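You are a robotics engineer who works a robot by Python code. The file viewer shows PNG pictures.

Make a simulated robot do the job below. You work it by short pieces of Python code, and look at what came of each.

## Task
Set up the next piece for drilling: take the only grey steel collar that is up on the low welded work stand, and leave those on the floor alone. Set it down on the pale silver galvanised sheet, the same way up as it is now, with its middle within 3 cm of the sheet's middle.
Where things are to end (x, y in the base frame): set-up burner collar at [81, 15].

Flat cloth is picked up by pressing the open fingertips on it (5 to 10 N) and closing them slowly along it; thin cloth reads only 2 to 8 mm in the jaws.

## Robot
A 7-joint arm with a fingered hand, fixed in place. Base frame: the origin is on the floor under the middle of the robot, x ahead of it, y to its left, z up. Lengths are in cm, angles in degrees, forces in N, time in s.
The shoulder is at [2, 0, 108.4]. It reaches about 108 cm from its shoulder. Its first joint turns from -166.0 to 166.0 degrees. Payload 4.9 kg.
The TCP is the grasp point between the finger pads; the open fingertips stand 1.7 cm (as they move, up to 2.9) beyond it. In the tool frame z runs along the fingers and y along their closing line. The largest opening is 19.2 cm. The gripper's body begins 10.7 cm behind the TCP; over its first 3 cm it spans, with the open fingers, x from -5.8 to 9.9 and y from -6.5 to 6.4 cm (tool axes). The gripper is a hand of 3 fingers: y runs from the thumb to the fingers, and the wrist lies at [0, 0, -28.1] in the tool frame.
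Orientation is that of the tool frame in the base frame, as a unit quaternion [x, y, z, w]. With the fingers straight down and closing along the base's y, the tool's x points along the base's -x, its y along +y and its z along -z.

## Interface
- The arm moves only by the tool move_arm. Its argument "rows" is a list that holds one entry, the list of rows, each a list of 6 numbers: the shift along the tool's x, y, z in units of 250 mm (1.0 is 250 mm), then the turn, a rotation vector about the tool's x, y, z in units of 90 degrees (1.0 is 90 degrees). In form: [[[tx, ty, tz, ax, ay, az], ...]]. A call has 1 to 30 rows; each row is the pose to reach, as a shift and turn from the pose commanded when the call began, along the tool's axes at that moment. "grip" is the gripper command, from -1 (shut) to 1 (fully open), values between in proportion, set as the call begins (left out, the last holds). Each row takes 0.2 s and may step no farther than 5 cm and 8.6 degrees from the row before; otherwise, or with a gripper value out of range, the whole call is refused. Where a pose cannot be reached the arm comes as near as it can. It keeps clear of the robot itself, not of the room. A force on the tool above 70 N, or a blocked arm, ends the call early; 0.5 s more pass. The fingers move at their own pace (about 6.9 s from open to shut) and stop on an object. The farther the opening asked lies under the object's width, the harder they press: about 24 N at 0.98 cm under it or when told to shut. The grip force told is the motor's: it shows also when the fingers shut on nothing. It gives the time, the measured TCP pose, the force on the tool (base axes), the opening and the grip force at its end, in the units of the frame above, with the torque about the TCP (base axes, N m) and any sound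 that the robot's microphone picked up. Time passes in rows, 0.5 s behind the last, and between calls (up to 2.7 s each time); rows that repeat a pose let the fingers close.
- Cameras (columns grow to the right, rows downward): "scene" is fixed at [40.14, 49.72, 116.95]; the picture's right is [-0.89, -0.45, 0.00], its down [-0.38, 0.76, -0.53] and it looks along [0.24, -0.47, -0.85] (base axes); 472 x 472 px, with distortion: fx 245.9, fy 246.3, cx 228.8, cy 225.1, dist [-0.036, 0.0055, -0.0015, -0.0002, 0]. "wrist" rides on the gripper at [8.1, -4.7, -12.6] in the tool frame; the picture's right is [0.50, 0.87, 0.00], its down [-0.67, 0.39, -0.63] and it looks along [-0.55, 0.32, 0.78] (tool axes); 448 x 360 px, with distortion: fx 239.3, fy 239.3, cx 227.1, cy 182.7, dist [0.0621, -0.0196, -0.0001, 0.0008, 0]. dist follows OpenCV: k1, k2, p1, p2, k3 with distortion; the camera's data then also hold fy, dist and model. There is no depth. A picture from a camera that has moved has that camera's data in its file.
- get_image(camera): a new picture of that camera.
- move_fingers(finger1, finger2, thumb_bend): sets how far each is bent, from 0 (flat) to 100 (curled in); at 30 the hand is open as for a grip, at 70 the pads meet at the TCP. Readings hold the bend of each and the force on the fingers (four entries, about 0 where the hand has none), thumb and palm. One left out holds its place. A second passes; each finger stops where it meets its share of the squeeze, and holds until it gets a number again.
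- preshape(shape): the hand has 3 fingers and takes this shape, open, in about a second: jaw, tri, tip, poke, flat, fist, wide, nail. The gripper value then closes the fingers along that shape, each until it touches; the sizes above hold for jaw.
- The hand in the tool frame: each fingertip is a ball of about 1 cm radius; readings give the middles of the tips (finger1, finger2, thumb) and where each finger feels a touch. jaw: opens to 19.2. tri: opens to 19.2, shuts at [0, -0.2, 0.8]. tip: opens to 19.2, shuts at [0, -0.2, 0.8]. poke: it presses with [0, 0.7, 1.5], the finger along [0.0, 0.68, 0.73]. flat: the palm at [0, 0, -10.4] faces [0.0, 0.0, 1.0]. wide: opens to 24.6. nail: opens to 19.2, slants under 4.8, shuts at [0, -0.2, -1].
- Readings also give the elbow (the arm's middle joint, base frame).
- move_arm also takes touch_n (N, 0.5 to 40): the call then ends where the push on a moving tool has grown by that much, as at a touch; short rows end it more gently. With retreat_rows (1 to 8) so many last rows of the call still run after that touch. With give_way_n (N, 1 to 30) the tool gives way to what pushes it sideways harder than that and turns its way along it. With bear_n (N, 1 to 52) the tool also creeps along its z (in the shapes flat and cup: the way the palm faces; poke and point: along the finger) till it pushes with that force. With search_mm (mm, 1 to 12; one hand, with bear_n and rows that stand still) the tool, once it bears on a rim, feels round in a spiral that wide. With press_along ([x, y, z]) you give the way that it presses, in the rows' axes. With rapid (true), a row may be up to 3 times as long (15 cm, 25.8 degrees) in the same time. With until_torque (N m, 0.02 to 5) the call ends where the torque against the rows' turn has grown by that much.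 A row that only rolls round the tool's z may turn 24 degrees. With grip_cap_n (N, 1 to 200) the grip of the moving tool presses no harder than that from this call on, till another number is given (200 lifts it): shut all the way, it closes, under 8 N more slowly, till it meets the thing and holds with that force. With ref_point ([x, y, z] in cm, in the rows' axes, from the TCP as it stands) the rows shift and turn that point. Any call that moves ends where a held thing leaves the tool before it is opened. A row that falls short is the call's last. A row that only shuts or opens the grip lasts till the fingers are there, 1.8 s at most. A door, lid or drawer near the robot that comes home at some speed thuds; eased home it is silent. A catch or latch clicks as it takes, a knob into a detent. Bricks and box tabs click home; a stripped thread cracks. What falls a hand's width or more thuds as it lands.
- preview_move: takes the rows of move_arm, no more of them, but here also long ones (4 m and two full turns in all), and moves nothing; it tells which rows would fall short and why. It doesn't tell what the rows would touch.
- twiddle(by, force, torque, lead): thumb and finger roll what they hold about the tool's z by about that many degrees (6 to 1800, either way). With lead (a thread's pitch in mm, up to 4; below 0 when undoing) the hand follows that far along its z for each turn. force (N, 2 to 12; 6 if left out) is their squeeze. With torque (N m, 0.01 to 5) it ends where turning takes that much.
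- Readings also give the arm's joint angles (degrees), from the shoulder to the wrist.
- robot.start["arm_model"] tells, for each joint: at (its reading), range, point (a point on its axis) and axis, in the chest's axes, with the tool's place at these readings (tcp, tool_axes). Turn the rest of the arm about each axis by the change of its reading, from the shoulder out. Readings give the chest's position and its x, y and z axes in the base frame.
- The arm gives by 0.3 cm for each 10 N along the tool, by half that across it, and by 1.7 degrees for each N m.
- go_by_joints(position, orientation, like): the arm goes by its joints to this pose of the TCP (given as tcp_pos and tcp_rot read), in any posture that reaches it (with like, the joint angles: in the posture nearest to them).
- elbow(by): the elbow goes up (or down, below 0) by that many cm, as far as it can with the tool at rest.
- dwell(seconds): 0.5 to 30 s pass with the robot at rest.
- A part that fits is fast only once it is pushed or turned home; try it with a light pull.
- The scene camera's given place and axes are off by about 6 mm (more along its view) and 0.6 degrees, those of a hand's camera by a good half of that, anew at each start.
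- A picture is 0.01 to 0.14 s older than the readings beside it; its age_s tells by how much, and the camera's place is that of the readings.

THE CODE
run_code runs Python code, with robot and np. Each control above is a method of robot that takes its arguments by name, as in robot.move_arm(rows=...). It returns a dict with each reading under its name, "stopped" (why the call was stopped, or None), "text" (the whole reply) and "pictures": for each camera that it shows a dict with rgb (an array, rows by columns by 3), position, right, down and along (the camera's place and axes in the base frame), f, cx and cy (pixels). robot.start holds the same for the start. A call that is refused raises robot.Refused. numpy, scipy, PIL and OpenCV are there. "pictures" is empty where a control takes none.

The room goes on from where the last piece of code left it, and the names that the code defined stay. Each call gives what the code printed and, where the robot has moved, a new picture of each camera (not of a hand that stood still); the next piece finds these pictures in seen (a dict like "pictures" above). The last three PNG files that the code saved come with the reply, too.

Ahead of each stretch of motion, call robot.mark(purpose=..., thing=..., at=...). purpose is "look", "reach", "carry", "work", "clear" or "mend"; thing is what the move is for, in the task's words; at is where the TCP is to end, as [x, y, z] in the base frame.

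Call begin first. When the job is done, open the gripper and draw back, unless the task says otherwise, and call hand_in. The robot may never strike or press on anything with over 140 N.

Request:
begin()

```text
The code runs in /workdir/runs/start0.
time_s: 0.0
tcp_pos: [51.2, -16.27, 68.5]
tcp_rot: [0.0, 1.0, 0.0, 0.0]
contact_force: [0.0, -0.3, -0.5]
ft_torque: [-0.01, 0.02, -0.01]
grip_width: 19.2
gripper_force: 0.1
shape: jaw
bend: [30.0, 30.0, 30.0]
finger forces: [0.0, 0.1, 0.0, 0.0, 0.0, 0.1]
fingertips: [[9.1, 5.34, 0.76], [-9.13, 5.31, 0.77], [-0.01, -10.53, 0.77]]
joint angles: [10.7, 31.8, 23.1, 94.4, 0.0, 30.6, -100.7]
elbow: [28.45, -4.78, 130.95]
chest position: [0.09, -0.08, 108.28]
chest axes: [[1.0, 0.0, -0.0001], [0.0, 1.0, 0.0], [0.0001, 0.0, 1.0]]
at 0 s; pictures: scene, wrist
```

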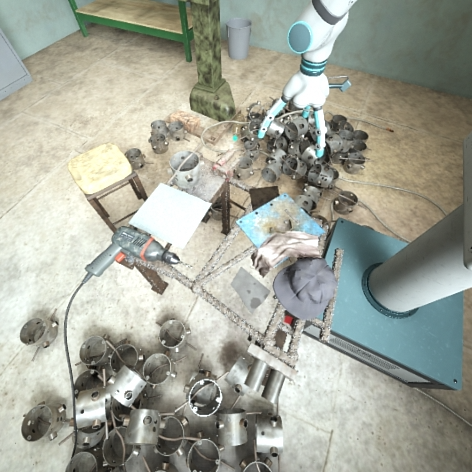

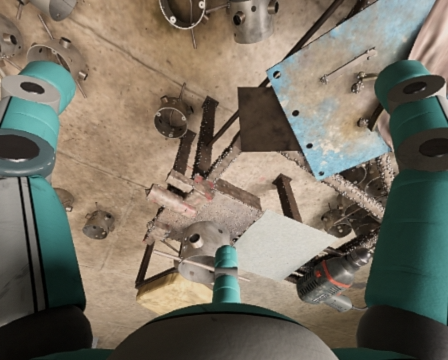

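```python
from PIL import Image
import cv2
print(robot.start.keys())
for k,v in robot.start.items():
    if k not in('pictures','text'): print(k,v)
P=robot.start['pictures']
for c in P:
    print(c,{k:v for k,v in P[c].items() if k!='rgb'})
def crop(p,box,s,name):
    im=Image.fromarray(p['rgb'] if isinstance(p,dict) else p).crop(box)
    im=im.resize((int(im.width*s),int(im.height*s)),Image.BICUBIC); im.save(name)
crop(P['scene'],(0,0,472,472),2.5,'a.png')
crop(P['scene'],(120,120,260,260),8,'b.png')
crop(P['wrist'],(130,160,350,320),5,'c.png')
```

```text
dict_keys(['stopped', 'text', 'time_s', 'tcp_pos', 'tcp_rot', 'contact_force', 'ft_torque', 'grip_width', 'gripper_force', 'shape', 'bend', 'finger forces', 'fingertips', 'joint angles', 'elbow', 'chest position', 'chest axes', 'pictures', 'arm_model'])
stopped None
time_s 0.0
tcp_pos [51.2, -16.27, 68.5]
tcp_rot [0.0, 1.0, 0.0, 0.0]
contact_force [0.0, -0.3, -0.5]
ft_torque [-0.01, 0.02, -0.01]
grip_width 19.2
gripper_force 0.1
shape jaw
bend [30.0, 30.0, 30.0]
finger forces [0.0, 0.1, 0.0, 0.0, 0.0, 0.1]
fingertips [[9.1, 5.34, 0.76], [-9.13, 5.31, 0.77], [-0.01, -10.53, 0.77]]
joint angles [10.7, 31.8, 23.1, 94.4, 0.0, 30.6, -100.7]
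elbow [28.45, -4.78, 130.95]
chest position [0.09, -0.08, 108.28]
chest axes [[1.0, 0.0, -0.0001], [0.0, 1.0, 0.0], [0.0001, 0.0, 1.0]]
arm_model {'at': [10.69, 31.78, 23.14, 94.43, 0.0, 30.65, -100.69], 'range': [[-164.0, 164.0], [-84.0, 118.0], [-26.0, 95.0], [2.0, 147.0], [-164.0, 164.0], [-115.0, 115.0], [-172.0, 172.0]], 'point': [[1.99, 0.0, -17.32], [1.99, 0.0, 0.02], [11.35, -1.77, 15.4], [28.13, -4.94, 22.55], [38.24, -6.85, 12.97], [51.32, -16.26, -11.67], [51.32, -16.26, -18.67]], 'axis': [[0.0001, 0.0, -1.0], [0.1856, 0.9826, 0.0], [0.1856, 0.9826, 0.0], [0.1856, 0.9826, 0.0], [0.501, -0.0946, -0.8603], [0.1855, 0.9826, 0.0], [0.0001, 0.0, -1.0]], 'slides': [False, False, False, False, False, False, False], 'tcp': [51.32, -16.26, -39.78], 'tool_axes': [[-1.0, 0.0, -0.0001], [0.0, 1.0, 0.0], [0.0001, 0.0, -1.0]]}
scene {'position': array([ 40.14,  49.72, 116.95]), 'right': array([-0.8934, -0.4493,  0.    ]), 'down': array([-0.3817,  0.759 , -0.5275]), 'along': array([ 0.237 , -0.4713, -0.8495]), 'f': 245.9, 'cx': 228.8, 'cy': 225.1, 'fy': 246.3, 'dist': array([-0.036 ,  0.0055, -0.0015, -0.0002,  0.    ]), 'model': 'radial', 'age_s': 0.029}
wrist {'position': array([ 43.24, -20.84,  81.  ]), 'right': array([-0.5001,  0.866 , -0.0009]), 'down': array([0.6713, 0.3883, 0.6314]), 'along': array([ 0.5471,  0.3152, -0.7755]), 'f': 239.3, 'cx': 227.1, 'cy': 182.7, 'fy': 239.3, 'dist': array([ 0.0621, -0.0196, -0.0001,  0.0008,  0.    ]), 'model': 'radial', 'age_s': 0.033}
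at 0 s; pictures: a.png, b.png, c.png
```

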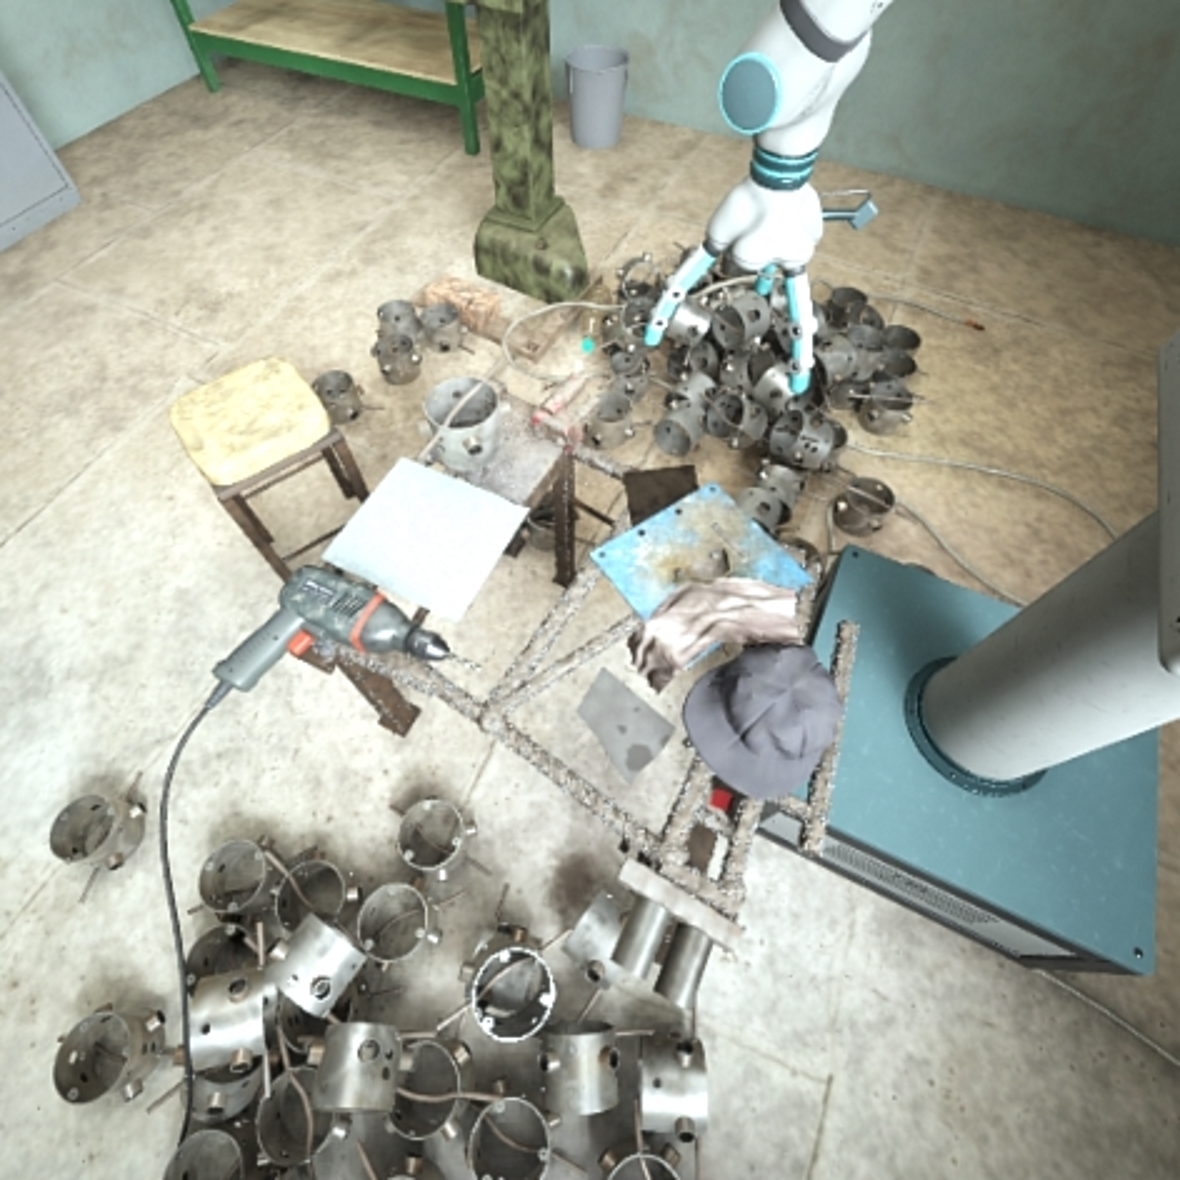

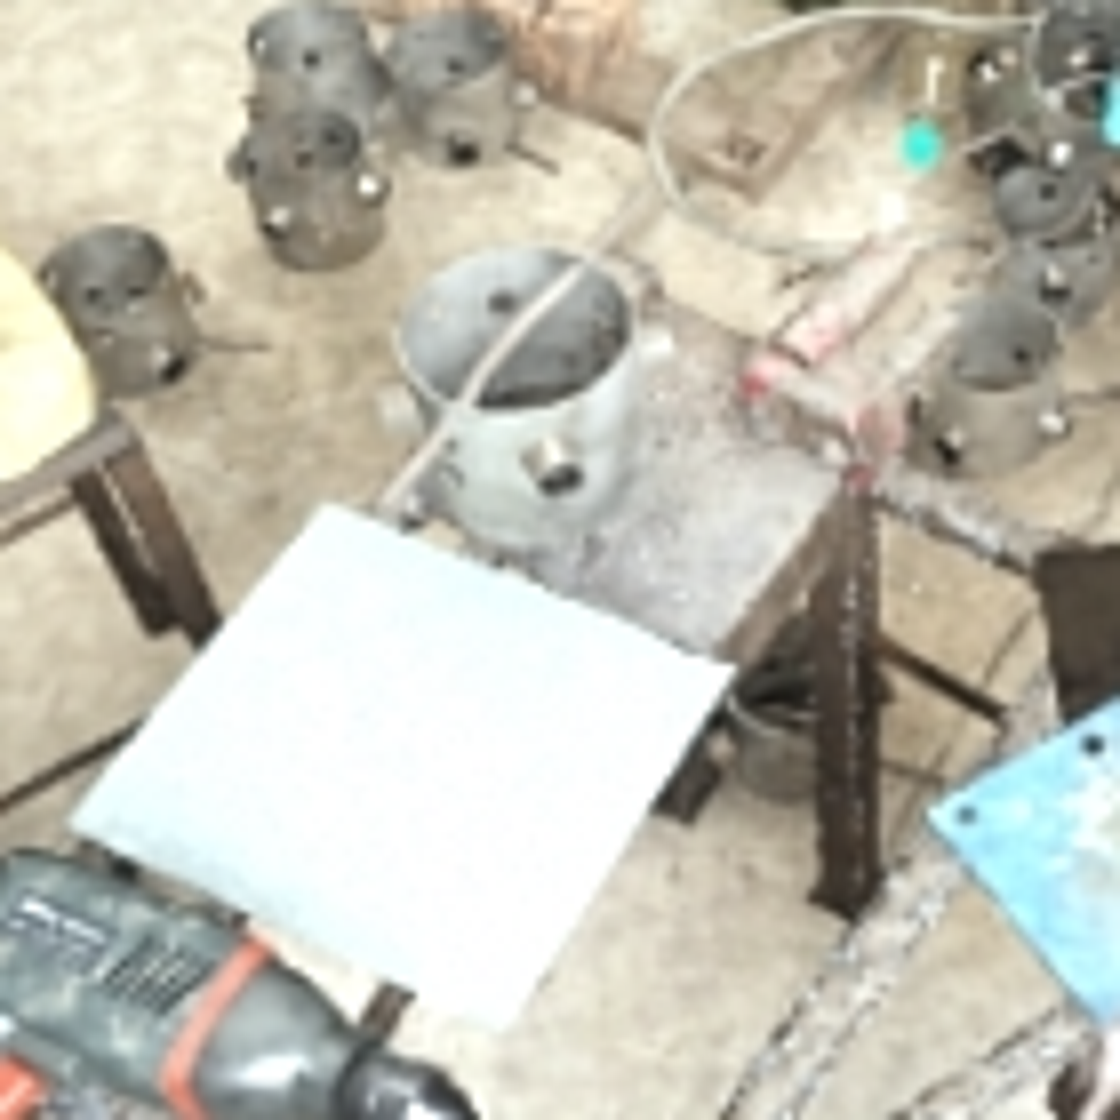

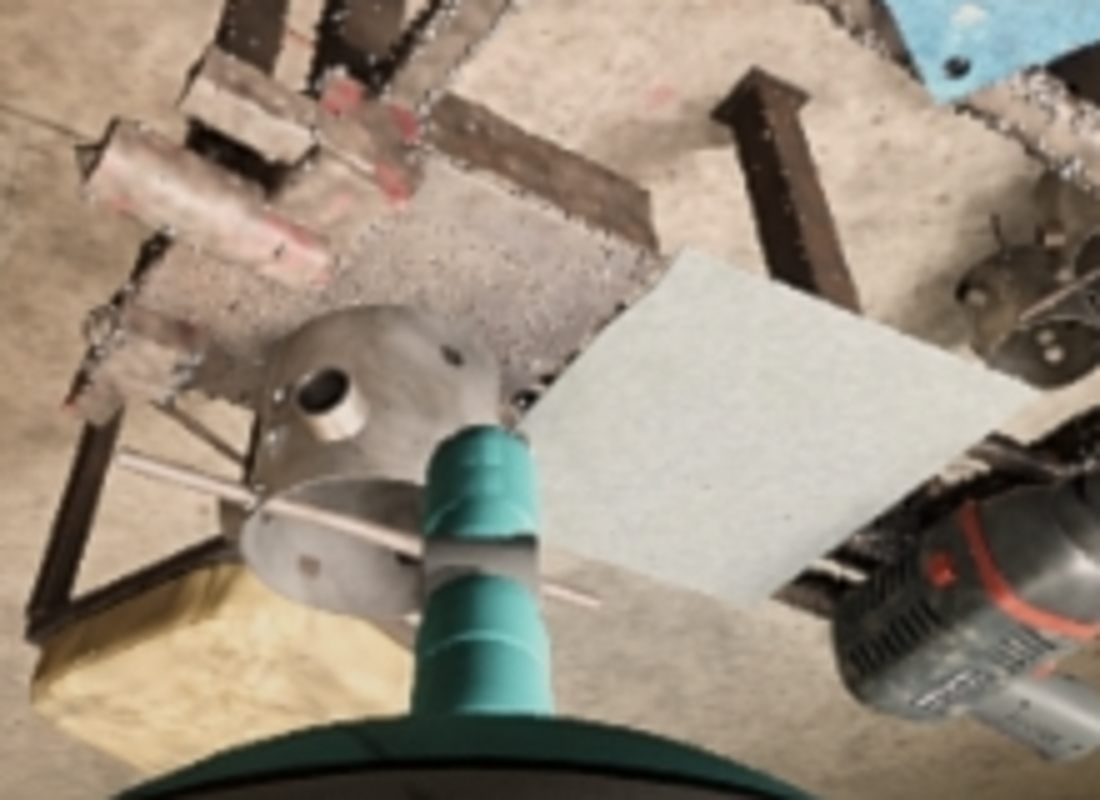

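```python
from scipy.spatial.transform import Rotation as R
def K(p): return np.array([[p['f'],0,p['cx']],[0,p.get('fy',p['f']),p['cy']],[0,0,1.]])
def ray(p,uv):
    n=cv2.undistortPoints(np.array([[uv]],float),K(p),np.array(p['dist'],float))[0,0]
    d=n[0]*p['right']+n[1]*p['down']+p['along']; return d/np.linalg.norm(d)
def proj(p,X):
    X=np.atleast_2d(np.array(X,float))-p['position']
    Xc=np.stack([X@p['right'],X@p['down'],X@p['along']],1)
    return cv2.projectPoints(Xc,np.zeros(3),np.zeros(3),K(p),np.array(p['dist'],float))[0][:,0]
def onz(p,uv,z):
    d=ray(p,uv); return p['position']+d*(z-p['position'][2])/d[2]
def tri(*obs):
    A=np.zeros((3,3));b=np.zeros(3)
    for p,uv in obs:
        d=ray(p,uv);M=np.eye(3)-np.outer(d,d);A+=M;b+=M@p['position']
    X=np.linalg.solve(A,b)
    e=[np.linalg.norm(np.cross(X-p['position'],ray(p,uv))) for p,uv in obs]
    return X.round(2),np.round(e,2)
S0=P['scene'];W0=P['wrist']
s=lambda x,y:(120+x/8-.5,120+y/8-.5)
w=lambda x,y:(130+x/5-.5,160+y/5-.5)
for n,a,b in [('sheet near -y',s(738,665),w(685,247)),('sheet near +y',s(503,1030),w(1040,393)),('sheet far +y',s(72,826),w(750,607)),('rod +y',s(385,502),w(600,603)),('rod -y',s(655,190),w(118,457)),('boss',s(660,345),w(323,392)),('blue',s(928,815),w(940,103))]:
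    print(n,*tri((S0,a),(W0,b)))
```

```text
sheet near -y [70.06  4.23 45.52] [0.16 0.16]
sheet near +y [69.94 24.47 45.02] [0.19 0.19]
sheet far +y [92.01 24.6  45.12] [0.2 0.2]
rod +y [84.28  8.48 53.33] [0.05 0.05]
rod -y [ 83.74 -13.56  53.76] [0.06 0.06]
boss [80.07 -7.17 50.81] [0.04 0.04]
blue [58.87  7.75 45.73] [0.24 0.24]
at 0 s; pictures: none, as the robot has not moved
```

```python
imgs=[robot.get_image(camera='scene') for i in range(6)]
print(imgs[0].keys())
Sa=np.mean([i['pictures']['scene']['rgb'].astype(float) for i in imgs],0)
imgs=[robot.get_image(camera='wrist') for i in range(6)]
Wa=np.mean([i['pictures']['wrist']['rgb'].astype(float) for i in imgs],0)
g=lambda a,ga:(255*(a/255)**ga).astype(np.uint8)
crop(g(Sa,1.8),(160,136,216,196),18,'b.png')
crop(g(Wa,1),(145,205,260,295),10,'c.png')
```

```text
dict_keys(['stopped', 'text', 'taken', 'pictures'])
at 0 s; pictures: b.png, c.png
```

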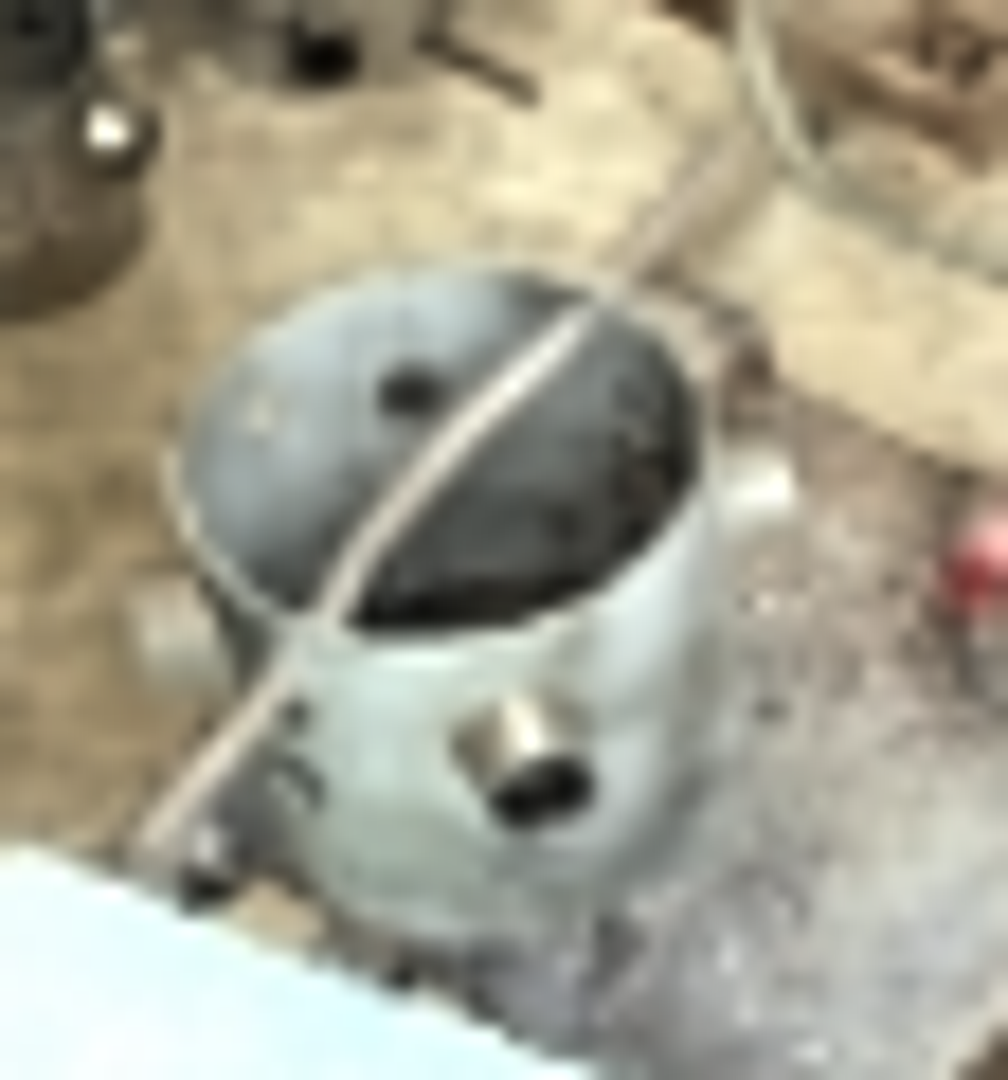

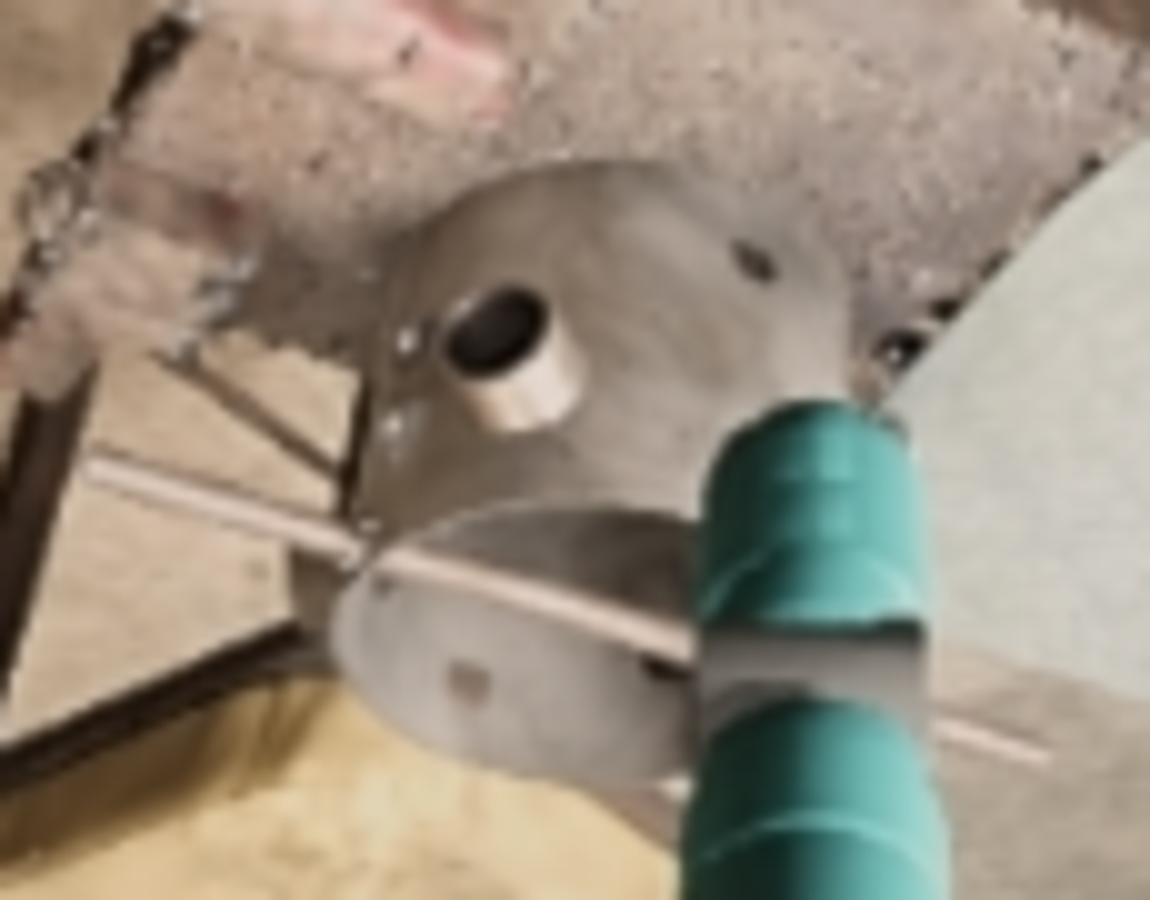

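```python
from scipy.optimize import least_squares
s=lambda x,y:(160+x/18-.5,136+y/18-.5)
w=lambda x,y:(145+x/10-.5,205+y/10-.5)
rs=[s(*a) for a in [(170,470),(190,530),(240,595),(380,642),(480,640),(590,600),(670,530),(710,440),(690,355),(530,268),(440,265),(330,290),(235,350)]]
rw=[w(*a) for a in [(333,630),(350,585),(430,530),(520,503),(600,500),(690,510),(365,700),(450,755),(550,782),(620,790)]]
def res(q):
    return [np.linalg.norm(onz(S0,u,q[2])[:2]-q[:2])-q[3] for u in rs]+[np.linalg.norm(onz(W0,u,q[2])[:2]-q[:2])-q[3] for u in rw]
r=least_squares(res,[84,-2.5,53,5]);print(r.x,np.round(r.fun,2))
q=r.x
# bottom
for z in (43,43.5,44,44.5,45,45.5):
    print(z,[round(np.linalg.norm(onz(W0,w(*a),z)[:2]-q[:2]),2) for a in [(420,222),(500,178),(600,158),(680,165)]],[round(np.linalg.norm(onz(S0,s(*a),z)[:2]-q[:2]),2) for a in [(330,890),(440,945),(560,925)]])
print('boss',tri((S0,s(790,480)),(W0,w(497,330))))
for n,a in [('b1',(790,480)),('b2',(542,790)),('b3',(150,650))]:
    X=onz(S0,s(*a),50.8);d=X[:2]-q[:2];print(n,X,np.linalg.norm(d),np.degrees(np.arctan2(d[1],d[0])))
for a in [(145,845),(310,630),(360,550),(440,450),(540,360),(600,300),(750,130)]:
    print(onz(S0,s(*a),53.6))
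```

```text
[84.42271291 -2.43497254 54.04995921  5.33636237] [ 0.11 -0.03  0.06  0.01  0.06 -0.01 -0.09  0.02  0.13  0.07  0.05  0.05
  0.02  0.04  0.03 -0.09 -0.03 -0.07 -0.01 -0.08 -0.15 -0.13  0.03]
43 [np.float64(5.13), np.float64(3.6), np.float64(2.65), np.float64(2.61)] [np.float64(4.44), np.float64(3.8), np.float64(3.18)]
43.5 [np.float64(5.07), np.float64(3.84), np.float64(3.18), np.float64(3.13)] [np.float64(4.53), np.float64(4.16), np.float64(3.61)]
44 [np.float64(5.08), np.float64(4.15), np.float64(3.71), np.float64(3.67)] [np.float64(4.67), np.float64(4.53), np.float64(4.05)]
44.5 [np.float64(5.16), np.float64(4.51), np.float64(4.26), np.float64(4.21)] [np.float64(4.84), np.float64(4.92), np.float64(4.49)]
45 [np.float64(5.31), np.float64(4.92), np.float64(4.8), np.float64(4.76)] [np.float64(5.05), np.float64(5.31), np.float64(4.93)]
45.5 [np.float64(5.52), np.float64(5.35), np.float64(5.35), np.float64(5.31)] [np.float64(5.29), np.float64(5.71), np.float64(5.37)]
boss (array([79.54, -7.35, 51.13]), array([0.05, 0.05]))
b1 [79.68614038 -7.58744978 50.8       ] 6.998795685173992 -132.59172525708422
b2 [79.79480687  2.13407767 50.8       ] 6.503363299213093 135.3666587802349
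b3 [88.96568385  2.46801791 50.8       ] 6.684152924730062 47.18269150150048
[84.12859232  8.69999602 53.6       ]
[84.38401093  2.61908068 53.6       ]
[84.68868904  0.34684653 53.6       ]
[84.76530916 -2.73851812 53.6       ]
[84.32308077 -5.86337966 53.6       ]
[84.14545496 -7.93981593 53.6       ]
[ 84.00795677 -13.87928404  53.6       ]
at 0 s; pictures: none, as the robot has not moved
```

```python
from scipy.spatial.transform import Slerp
cmdP=np.array(robot.start['tcp_pos']);cmdR=R.from_quat(robot.start['tcp_rot'])
def row(p,r):
    return list(cmdR.inv().apply(np.array(p)-cmdP)/25)+list((cmdR.inv()*r).as_rotvec(degrees=True)/90)
def ori(tilt,yaw=0):
    R0=R.from_matrix(np.array([[0,1,0],[1,0,0],[0,0,-1.]]).T)
    return R.from_euler('z',yaw,degrees=True)*R.from_euler('y',-tilt,degrees=True)*R0
for t in (0,10,13,15,18,22):
    o=robot.preview_move(rows=[[row([80,-2.4,63],ori(t)),row([82.7,-2.4,53.2],ori(t))]])
    print(t,o['text'])
def oncyl(p,uv,far=True,rad=5.2):
    d=ray(p,uv);o=p['position'][:2]-q[:2]
    t=np.roots([d[:2]@d[:2],2*o@d[:2],o@o-rad**2]);t=t.max() if far else t.min()
    X=p['position']+t*d;return X.round(1),np.degrees(np.arctan2(X[1]-q[1],X[0]-q[0])).round()
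print(oncyl(S0,s(410,390)),oncyl(S0,s(262,415)),oncyl(W0,w(468,682)),oncyl(W0,w(660,665)))
crop(g(Sa,1.5),(70,200,200,290),9,'a.png')
crop(g(Wa,.8),(280,235,380,320),10,'b.png')
crop(g(Sa,1.2),(10,300,240,472),5,'c.png')
```

```text
0 would fall short: row 1, 2 (row 1: the arm is stretched; short by 0.9 cm and 2.0 degrees; no clear posture reaches the last pose from here; it does with the tool turned by [0.0, -30.0, 0.0] degrees about the base axes)
fingertips at the last pose, as now bent (base frame): [[88.1, 6.7, 52.5], [88.1, -11.5, 52.5], [72.2, -2.4, 52.5]]
10 would fall short: row 2 (row 2: the arm is stretched; short by 2.7 cm and 0.0 degrees; no clear posture reaches the last pose from here; it does with the tool turned by [0.0, -30.0, 0.0] degrees about the base axes)
fingertips at the last pose, as now bent (base frame): [[88.2, 6.7, 53.4], [88.2, -11.5, 53.4], [72.5, -2.4, 50.6]]
13 would fall short: row 2 (row 2: the arm is stretched; short by 0.5 cm and 0.0 degrees; no clear posture reaches the last pose from here; it does with the tool turned by [0.0, -15.0, 0.0] degrees about the base axes)
fingertips at the last pose, as now bent (base frame): [[88.2, 6.7, 53.7], [88.2, -11.5, 53.7], [72.7, -2.4, 50.1]]
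15 every row is in reach
fingertips at the last pose, as now bent (base frame): [[88.2, 6.7, 53.9], [88.2, -11.5, 53.9], [72.8, -2.4, 49.8]]
18 every row is in reach
fingertips at the last pose, as now bent (base frame): [[88.1, 6.7, 54.2], [88.1, -11.5, 54.2], [73.0, -2.4, 49.2]]
22 every row is in reach
fingertips at the last pose, as now bent (base frame): [[88.0, 6.7, 54.5], [88.0, -11.5, 54.5], [73.3, -2.4, 48.6]]
(array([88.1, -6.1, 51. ]), np.float64(-45.0)) (array([89.6, -3.1, 52.3]), np.float64(-7.0)) (array([89.6, -3.2, 52.3]), np.float64(-9.0)) (array([88.4,  0.9, 51.3]), np.float64(40.0))
at 0 s; pictures: scene, wrist, a.png, b.png, c.png
```

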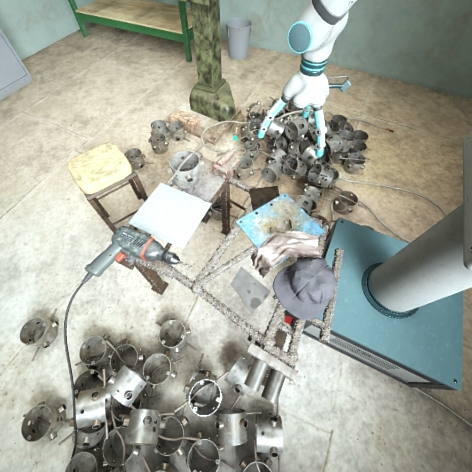

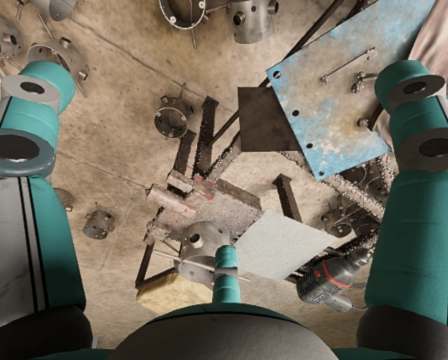

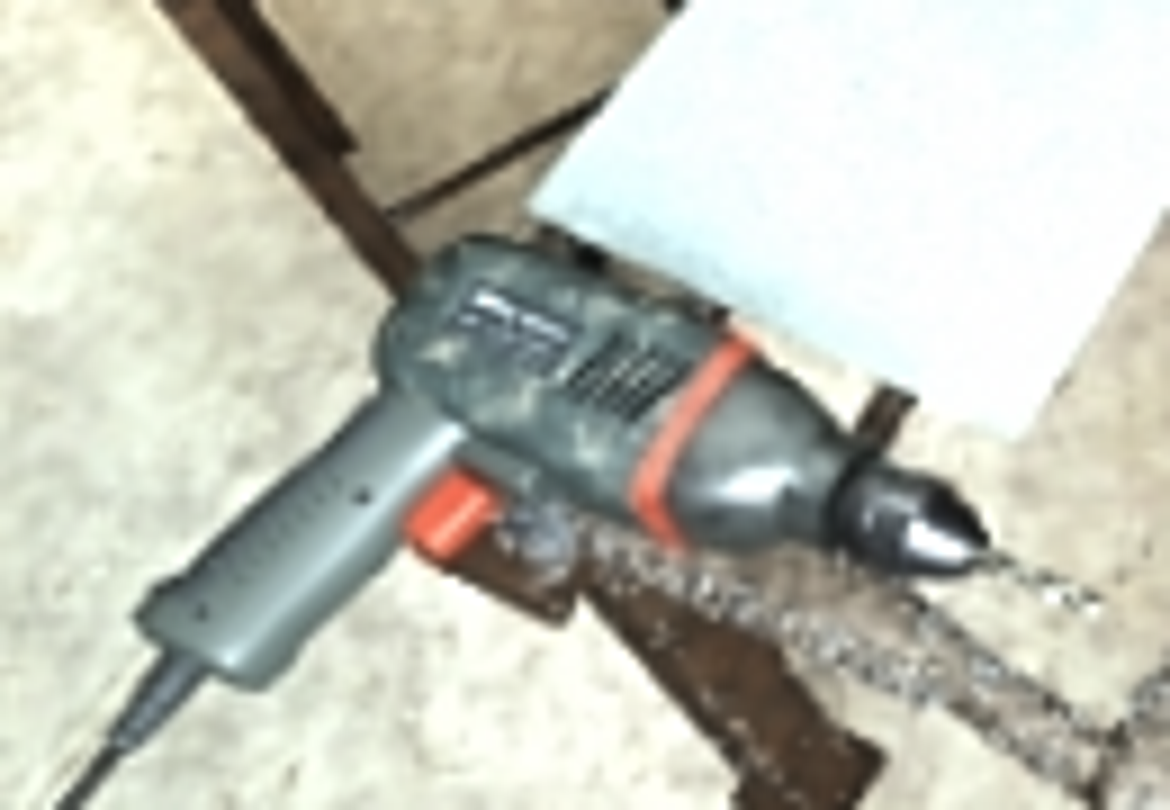

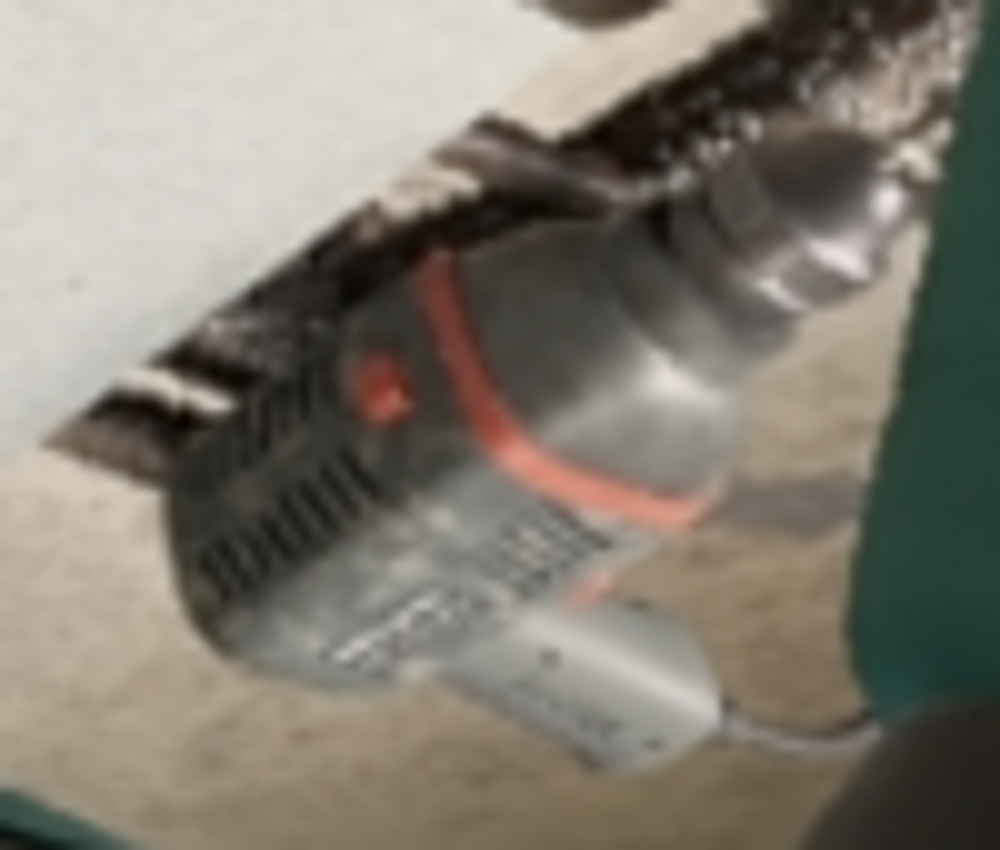

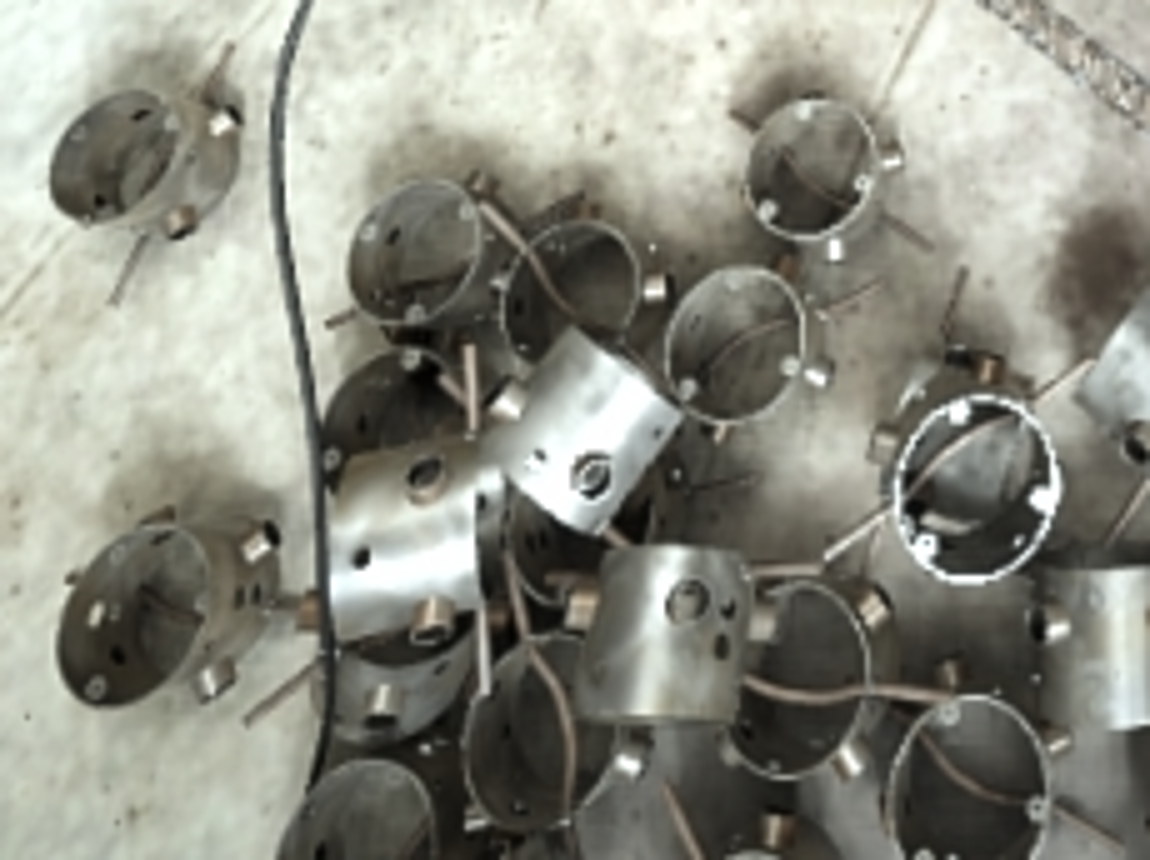

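```python
print('drill label',tri((S0,(70+520/9-.5,200+325/9-.5)),(W0,(280+39-.5,235+63-.5))))
print('red block',tri((S0,(120+755/8-.5,120+380/8-.5)),(W0,(130+320/5-.5,160+270/5-.5))))
def path(pts,r1,n):
    # smooth Bezier from the commanded pose through control points, eased
    C=np.array([cmdP]+[np.array(p,float) for p in pts]);sl=Slerp([0,1],R.concatenate([cmdR,r1]));out=[]
    for i in range(1,n+1):
        u=i/n;u=.25*u+.75*(3*u*u-2*u**3);B=C.copy()
        while len(B)>1:B=B[:-1]*(1-u)+B[1:]*u
        out.append((B[0],sl(min(u,1))))
    return out
def go(poses,**kw):
    global cmdP,cmdR
    o=robot.move_arm(rows=[[row(p,r) for p,r in poses]],**kw)
    if o['stopped']: cmdP=np.array(o['tcp_pos']);cmdR=R.from_quat(o['tcp_rot'])
    else: cmdP,cmdR=np.array(poses[-1][0]),poses[-1][1]
    print(o['text']);return o
RG=ori(17);G=np.array([83.0,-2.43,52.2]);zt=RG.apply([0,0,1]);PRE=G-8*zt
ps=path([[74,-4,68],PRE],RG,16)
pv=robot.preview_move(rows=[[row(p,r) for p,r in ps]+[row(G,RG),row(G+[.4,0,-.3],RG)]]);print(pv['text'])
if 'every row is in reach' in pv['text']:
    robot.mark(purpose='reach',thing='grey steel collar on the work stand',at=list(G))
    o=go(ps,grip=0.65)
    W1=o['pictures']['wrist'];crop(W1,(0,0,448,360),2.5,'a.png')
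```

```text
drill label (array([85.22, 30.54, 50.94]), array([0.27, 0.27]))
red block (array([76.32, -9.35, 48.28]), array([0.05, 0.05]))
every row is in reach
fingertips at the last pose, as now bent (base frame): [[88.8, 6.7, 52.8], [88.8, -11.5, 52.8], [73.6, -2.4, 48.1]]
time_s: 3.7
tcp_pos: [80.75, -2.44, 59.89]
tcp_rot: [0.7, 0.699, 0.104, 0.106]
contact_force: [-0.7, -0.4, -0.8]
ft_torque: [0.0, 0.02, -0.02]
grip_width: 15.7
gripper_force: 0.2
shape: jaw
bend: [37.0, 37.0, 38.0]
finger forces: [0.0, 0.0, 0.0, 0.1, 0.1, 0.0]
fingertips: [[7.72, 4.42, 0.8], [-7.69, 4.51, 0.82], [0.06, -8.89, 0.85]]
joint angles: [-3.6, 73.7, 10.7, 46.8, -2.0, 31.9, 5.3]
elbow: [37.68, 2.28, 111.46]
joints allow a turn about the tool's z of: [160.0, -170.0]
chest position: [0.09, -0.08, 108.28]
chest axes: [[1.0, 0.0, -0.0001], [0.0, 1.0, 0.0], [0.0001, 0.0, 1.0]]
Traceback (most recent call last):
  File "code6", line 24, in <module>
    W1=o['pictures']['wrist'];crop(W1,(0,0,448,360),2.5,'a.png')
       ~~~~~~~~~~~~~^^^^^^^^^
KeyError: 'wrist'
at 4 s; pictures: scene, wrist
```

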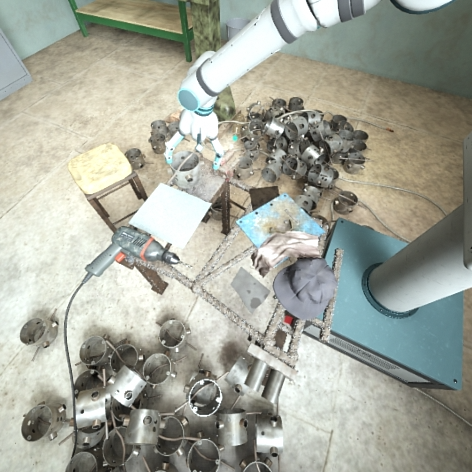

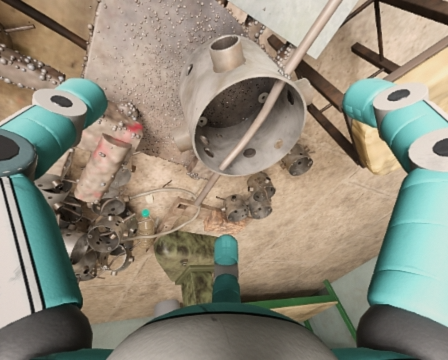

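```python
W1=seen['wrist'];S1=seen['scene']
def overlay(p,box,sc,curves,name,ga=1):
    im=Image.fromarray(g(p['rgb'].astype(float),ga)).crop(box);im=np.array(im.resize((int(im.width*sc),int(im.height*sc)),Image.BICUBIC))
    for c in curves:
        for u in proj(p,c):
            cv2.circle(im,(int((u[0]+.5-box[0])*sc),int((u[1]+.5-box[1])*sc)),2,(255,0,0),-1)
    Image.fromarray(im).save(name)
circ=lambda x,y,z,r:[[x+r*np.cos(a),y+r*np.sin(a),z] for a in np.linspace(0,2*np.pi,37)]
overlay(W1,(150,0,350,220),5,[circ(*q),circ(q[0],q[1],45.4,q[3])],'a.png')
overlay(S1,(140,100,250,210),9,[circ(*q)],'b.png',1.4)
```

```text
at 4 s; pictures: a.png, b.png
```

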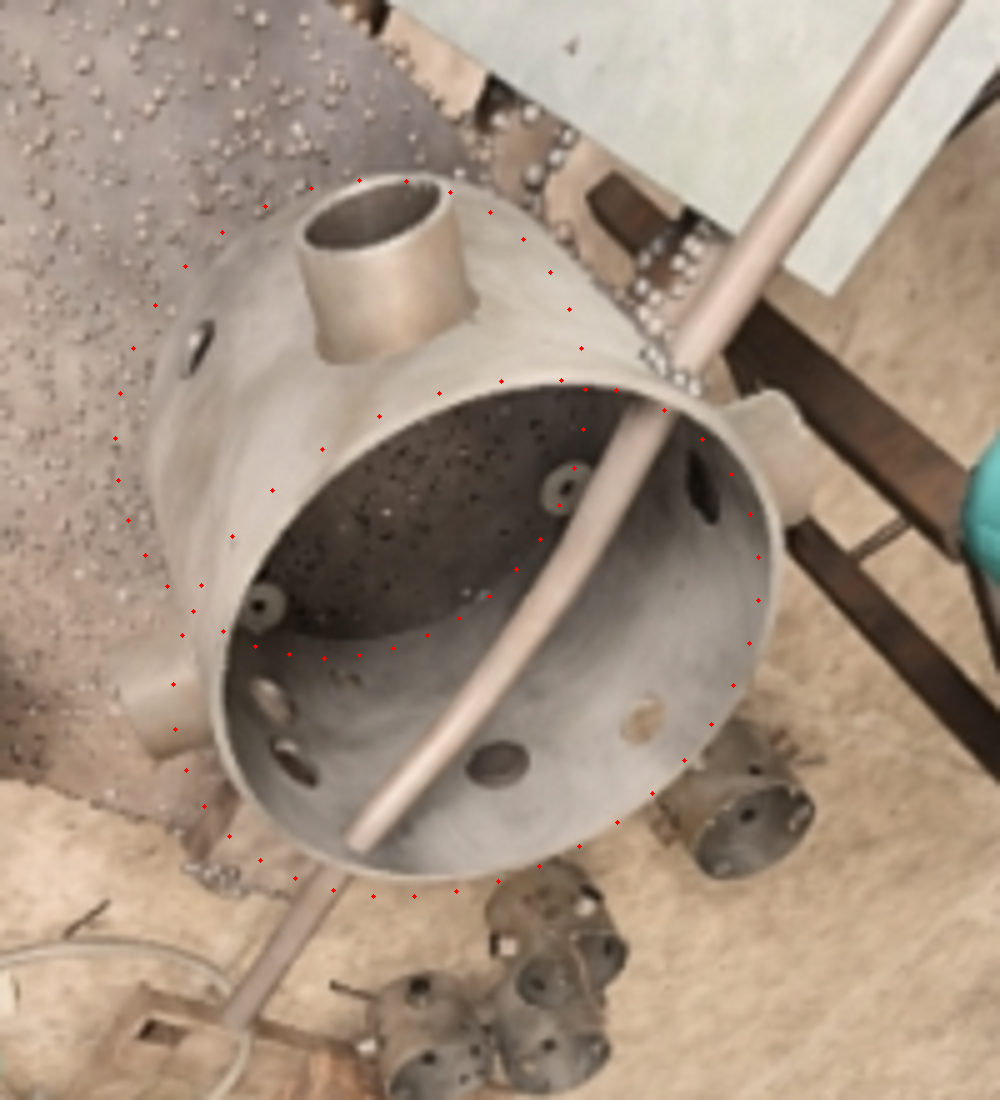

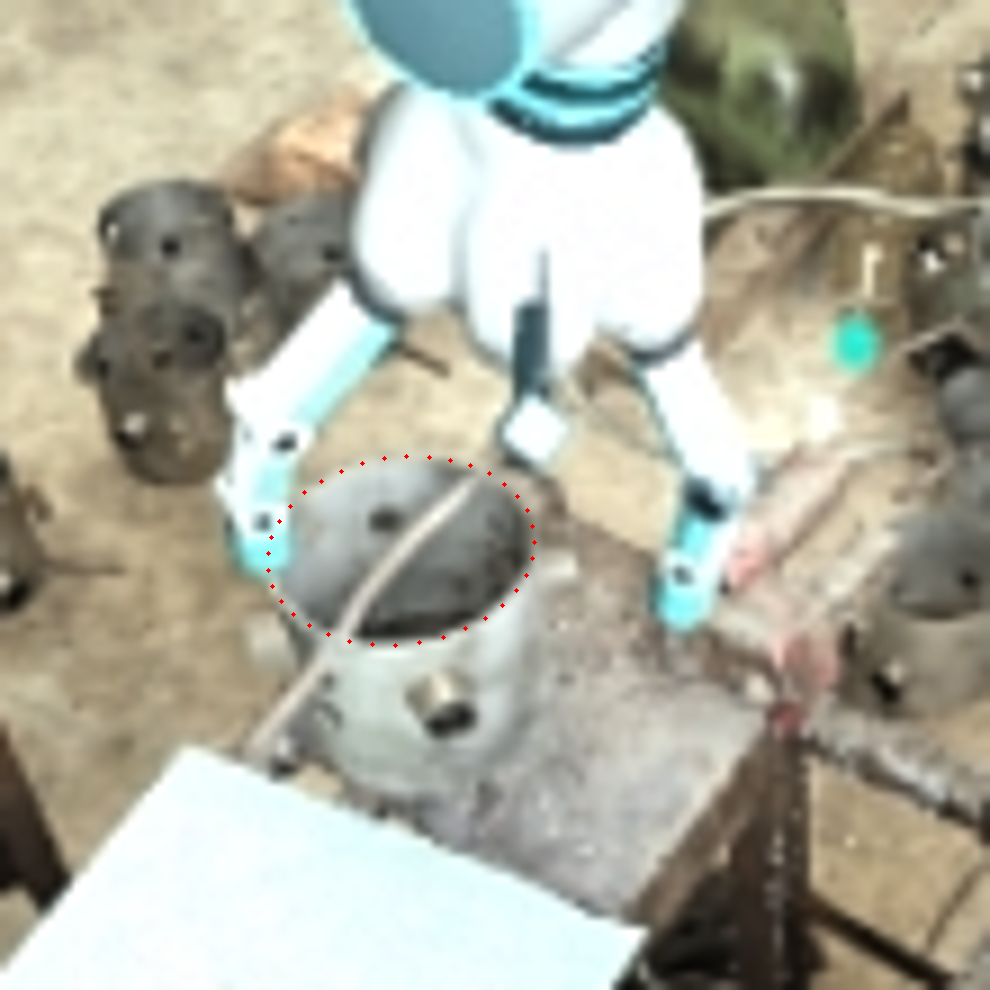

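```python
w1=lambda x,y:(150+x/5-.5,y/5-.5)
rw1=[w1(*a) for a in [(212,700),(222,780),(280,845),(400,882),(500,872),(600,835),(700,750),(760,650),(783,550),(765,465),(720,412),(620,376),(540,374),(450,397),(350,455),(270,540),(228,620)]]
def res(q):
    return [np.linalg.norm(onz(p,u,q[2])[:2]-q[:2])-q[3] for p,L in ((S0,rs),(W0,rw),(W1,rw1),(W1,rw1)) for u in L]
r=least_squares(res,q);print(r.x,np.abs(r.fun).max())
for z in (53.6,54,54.4):
    r=least_squares(lambda c:[np.linalg.norm(onz(W1,u,z)[:2]-c[:2])-c[2] for u in rw1],[84,-2,5]);print(z,r.x,np.abs(r.fun).max())
tips=np.array(o['tcp_pos'])+R.from_quat(o['tcp_rot']).apply(o['fingertips']);print(tips)
def ball(p,c,r=1):
    d=c-p['position'];d/=np.linalg.norm(d);a=np.cross(d,[0,0,1.]);a/=np.linalg.norm(a);b=np.cross(d,a)
    return [c+r*(a*np.cos(t)+b*np.sin(t)) for t in np.linspace(0,6.283,17)]
overlay(W1,(40,50,420,300),3.5,[ball(W1,t) for t in tips],'a.png')
overlay(S1,(150,130,240,190),12,[ball(S1,t) for t in tips],'b.png',1.4)
print('boss135',tri((W1,w1(375,213)),(S0,s(542,790))))
print('hole-8',tri((W1,w1(643,718)),(S0,s(262,415)),(W0,w(468,682))))
print('hole-45',tri((W1,w1(497,765)),(S0,s(410,390))))
print('rod-',tri((W1,w1(232,1022)),(W0,w(88,465))))
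print('rod wall',tri((W1,w1(358,842)),(W0,w(390,560))))
print('corner',tri((W1,w1(833,297)),(S0,(120+325/8-.5,120+503/8-.5))))
```

```text
[84.83310198 -2.28841455 53.82548857  5.31312537] 0.5939099490510689
53.6 [85.10869365 -2.24542047  5.34846505] 0.15447485305593212
54 [84.8126299  -2.05641643  5.22187416] 0.15081864464906136
54.4 [84.51656614 -1.8674124   5.09528327] 0.14716243605498125
[[ 85.22411133   5.27323224  60.40300709]
 [ 85.28800425 -10.13683893  60.45016767]
 [ 72.50146795  -2.3738578   56.46720228]]
boss135 (array([79.64,  2.73, 51.57]), array([0.28, 0.28]))
hole-8 (array([89.82, -3.02, 52.12]), array([0.27, 0.21, 0.1 ]))
hole-45 (array([86.62, -4.35, 53.14]), array([0.03, 0.03]))
rod- (array([ 84.99, -13.31,  52.97]), array([0.02, 0.02]))
rod wall (array([84.82, -7.04, 53.2 ]), array([0.03, 0.03]))
corner (array([91.98,  5.07, 46.14]), array([0.08, 0.08]))
at 4 s; pictures: a.png, b.png
```

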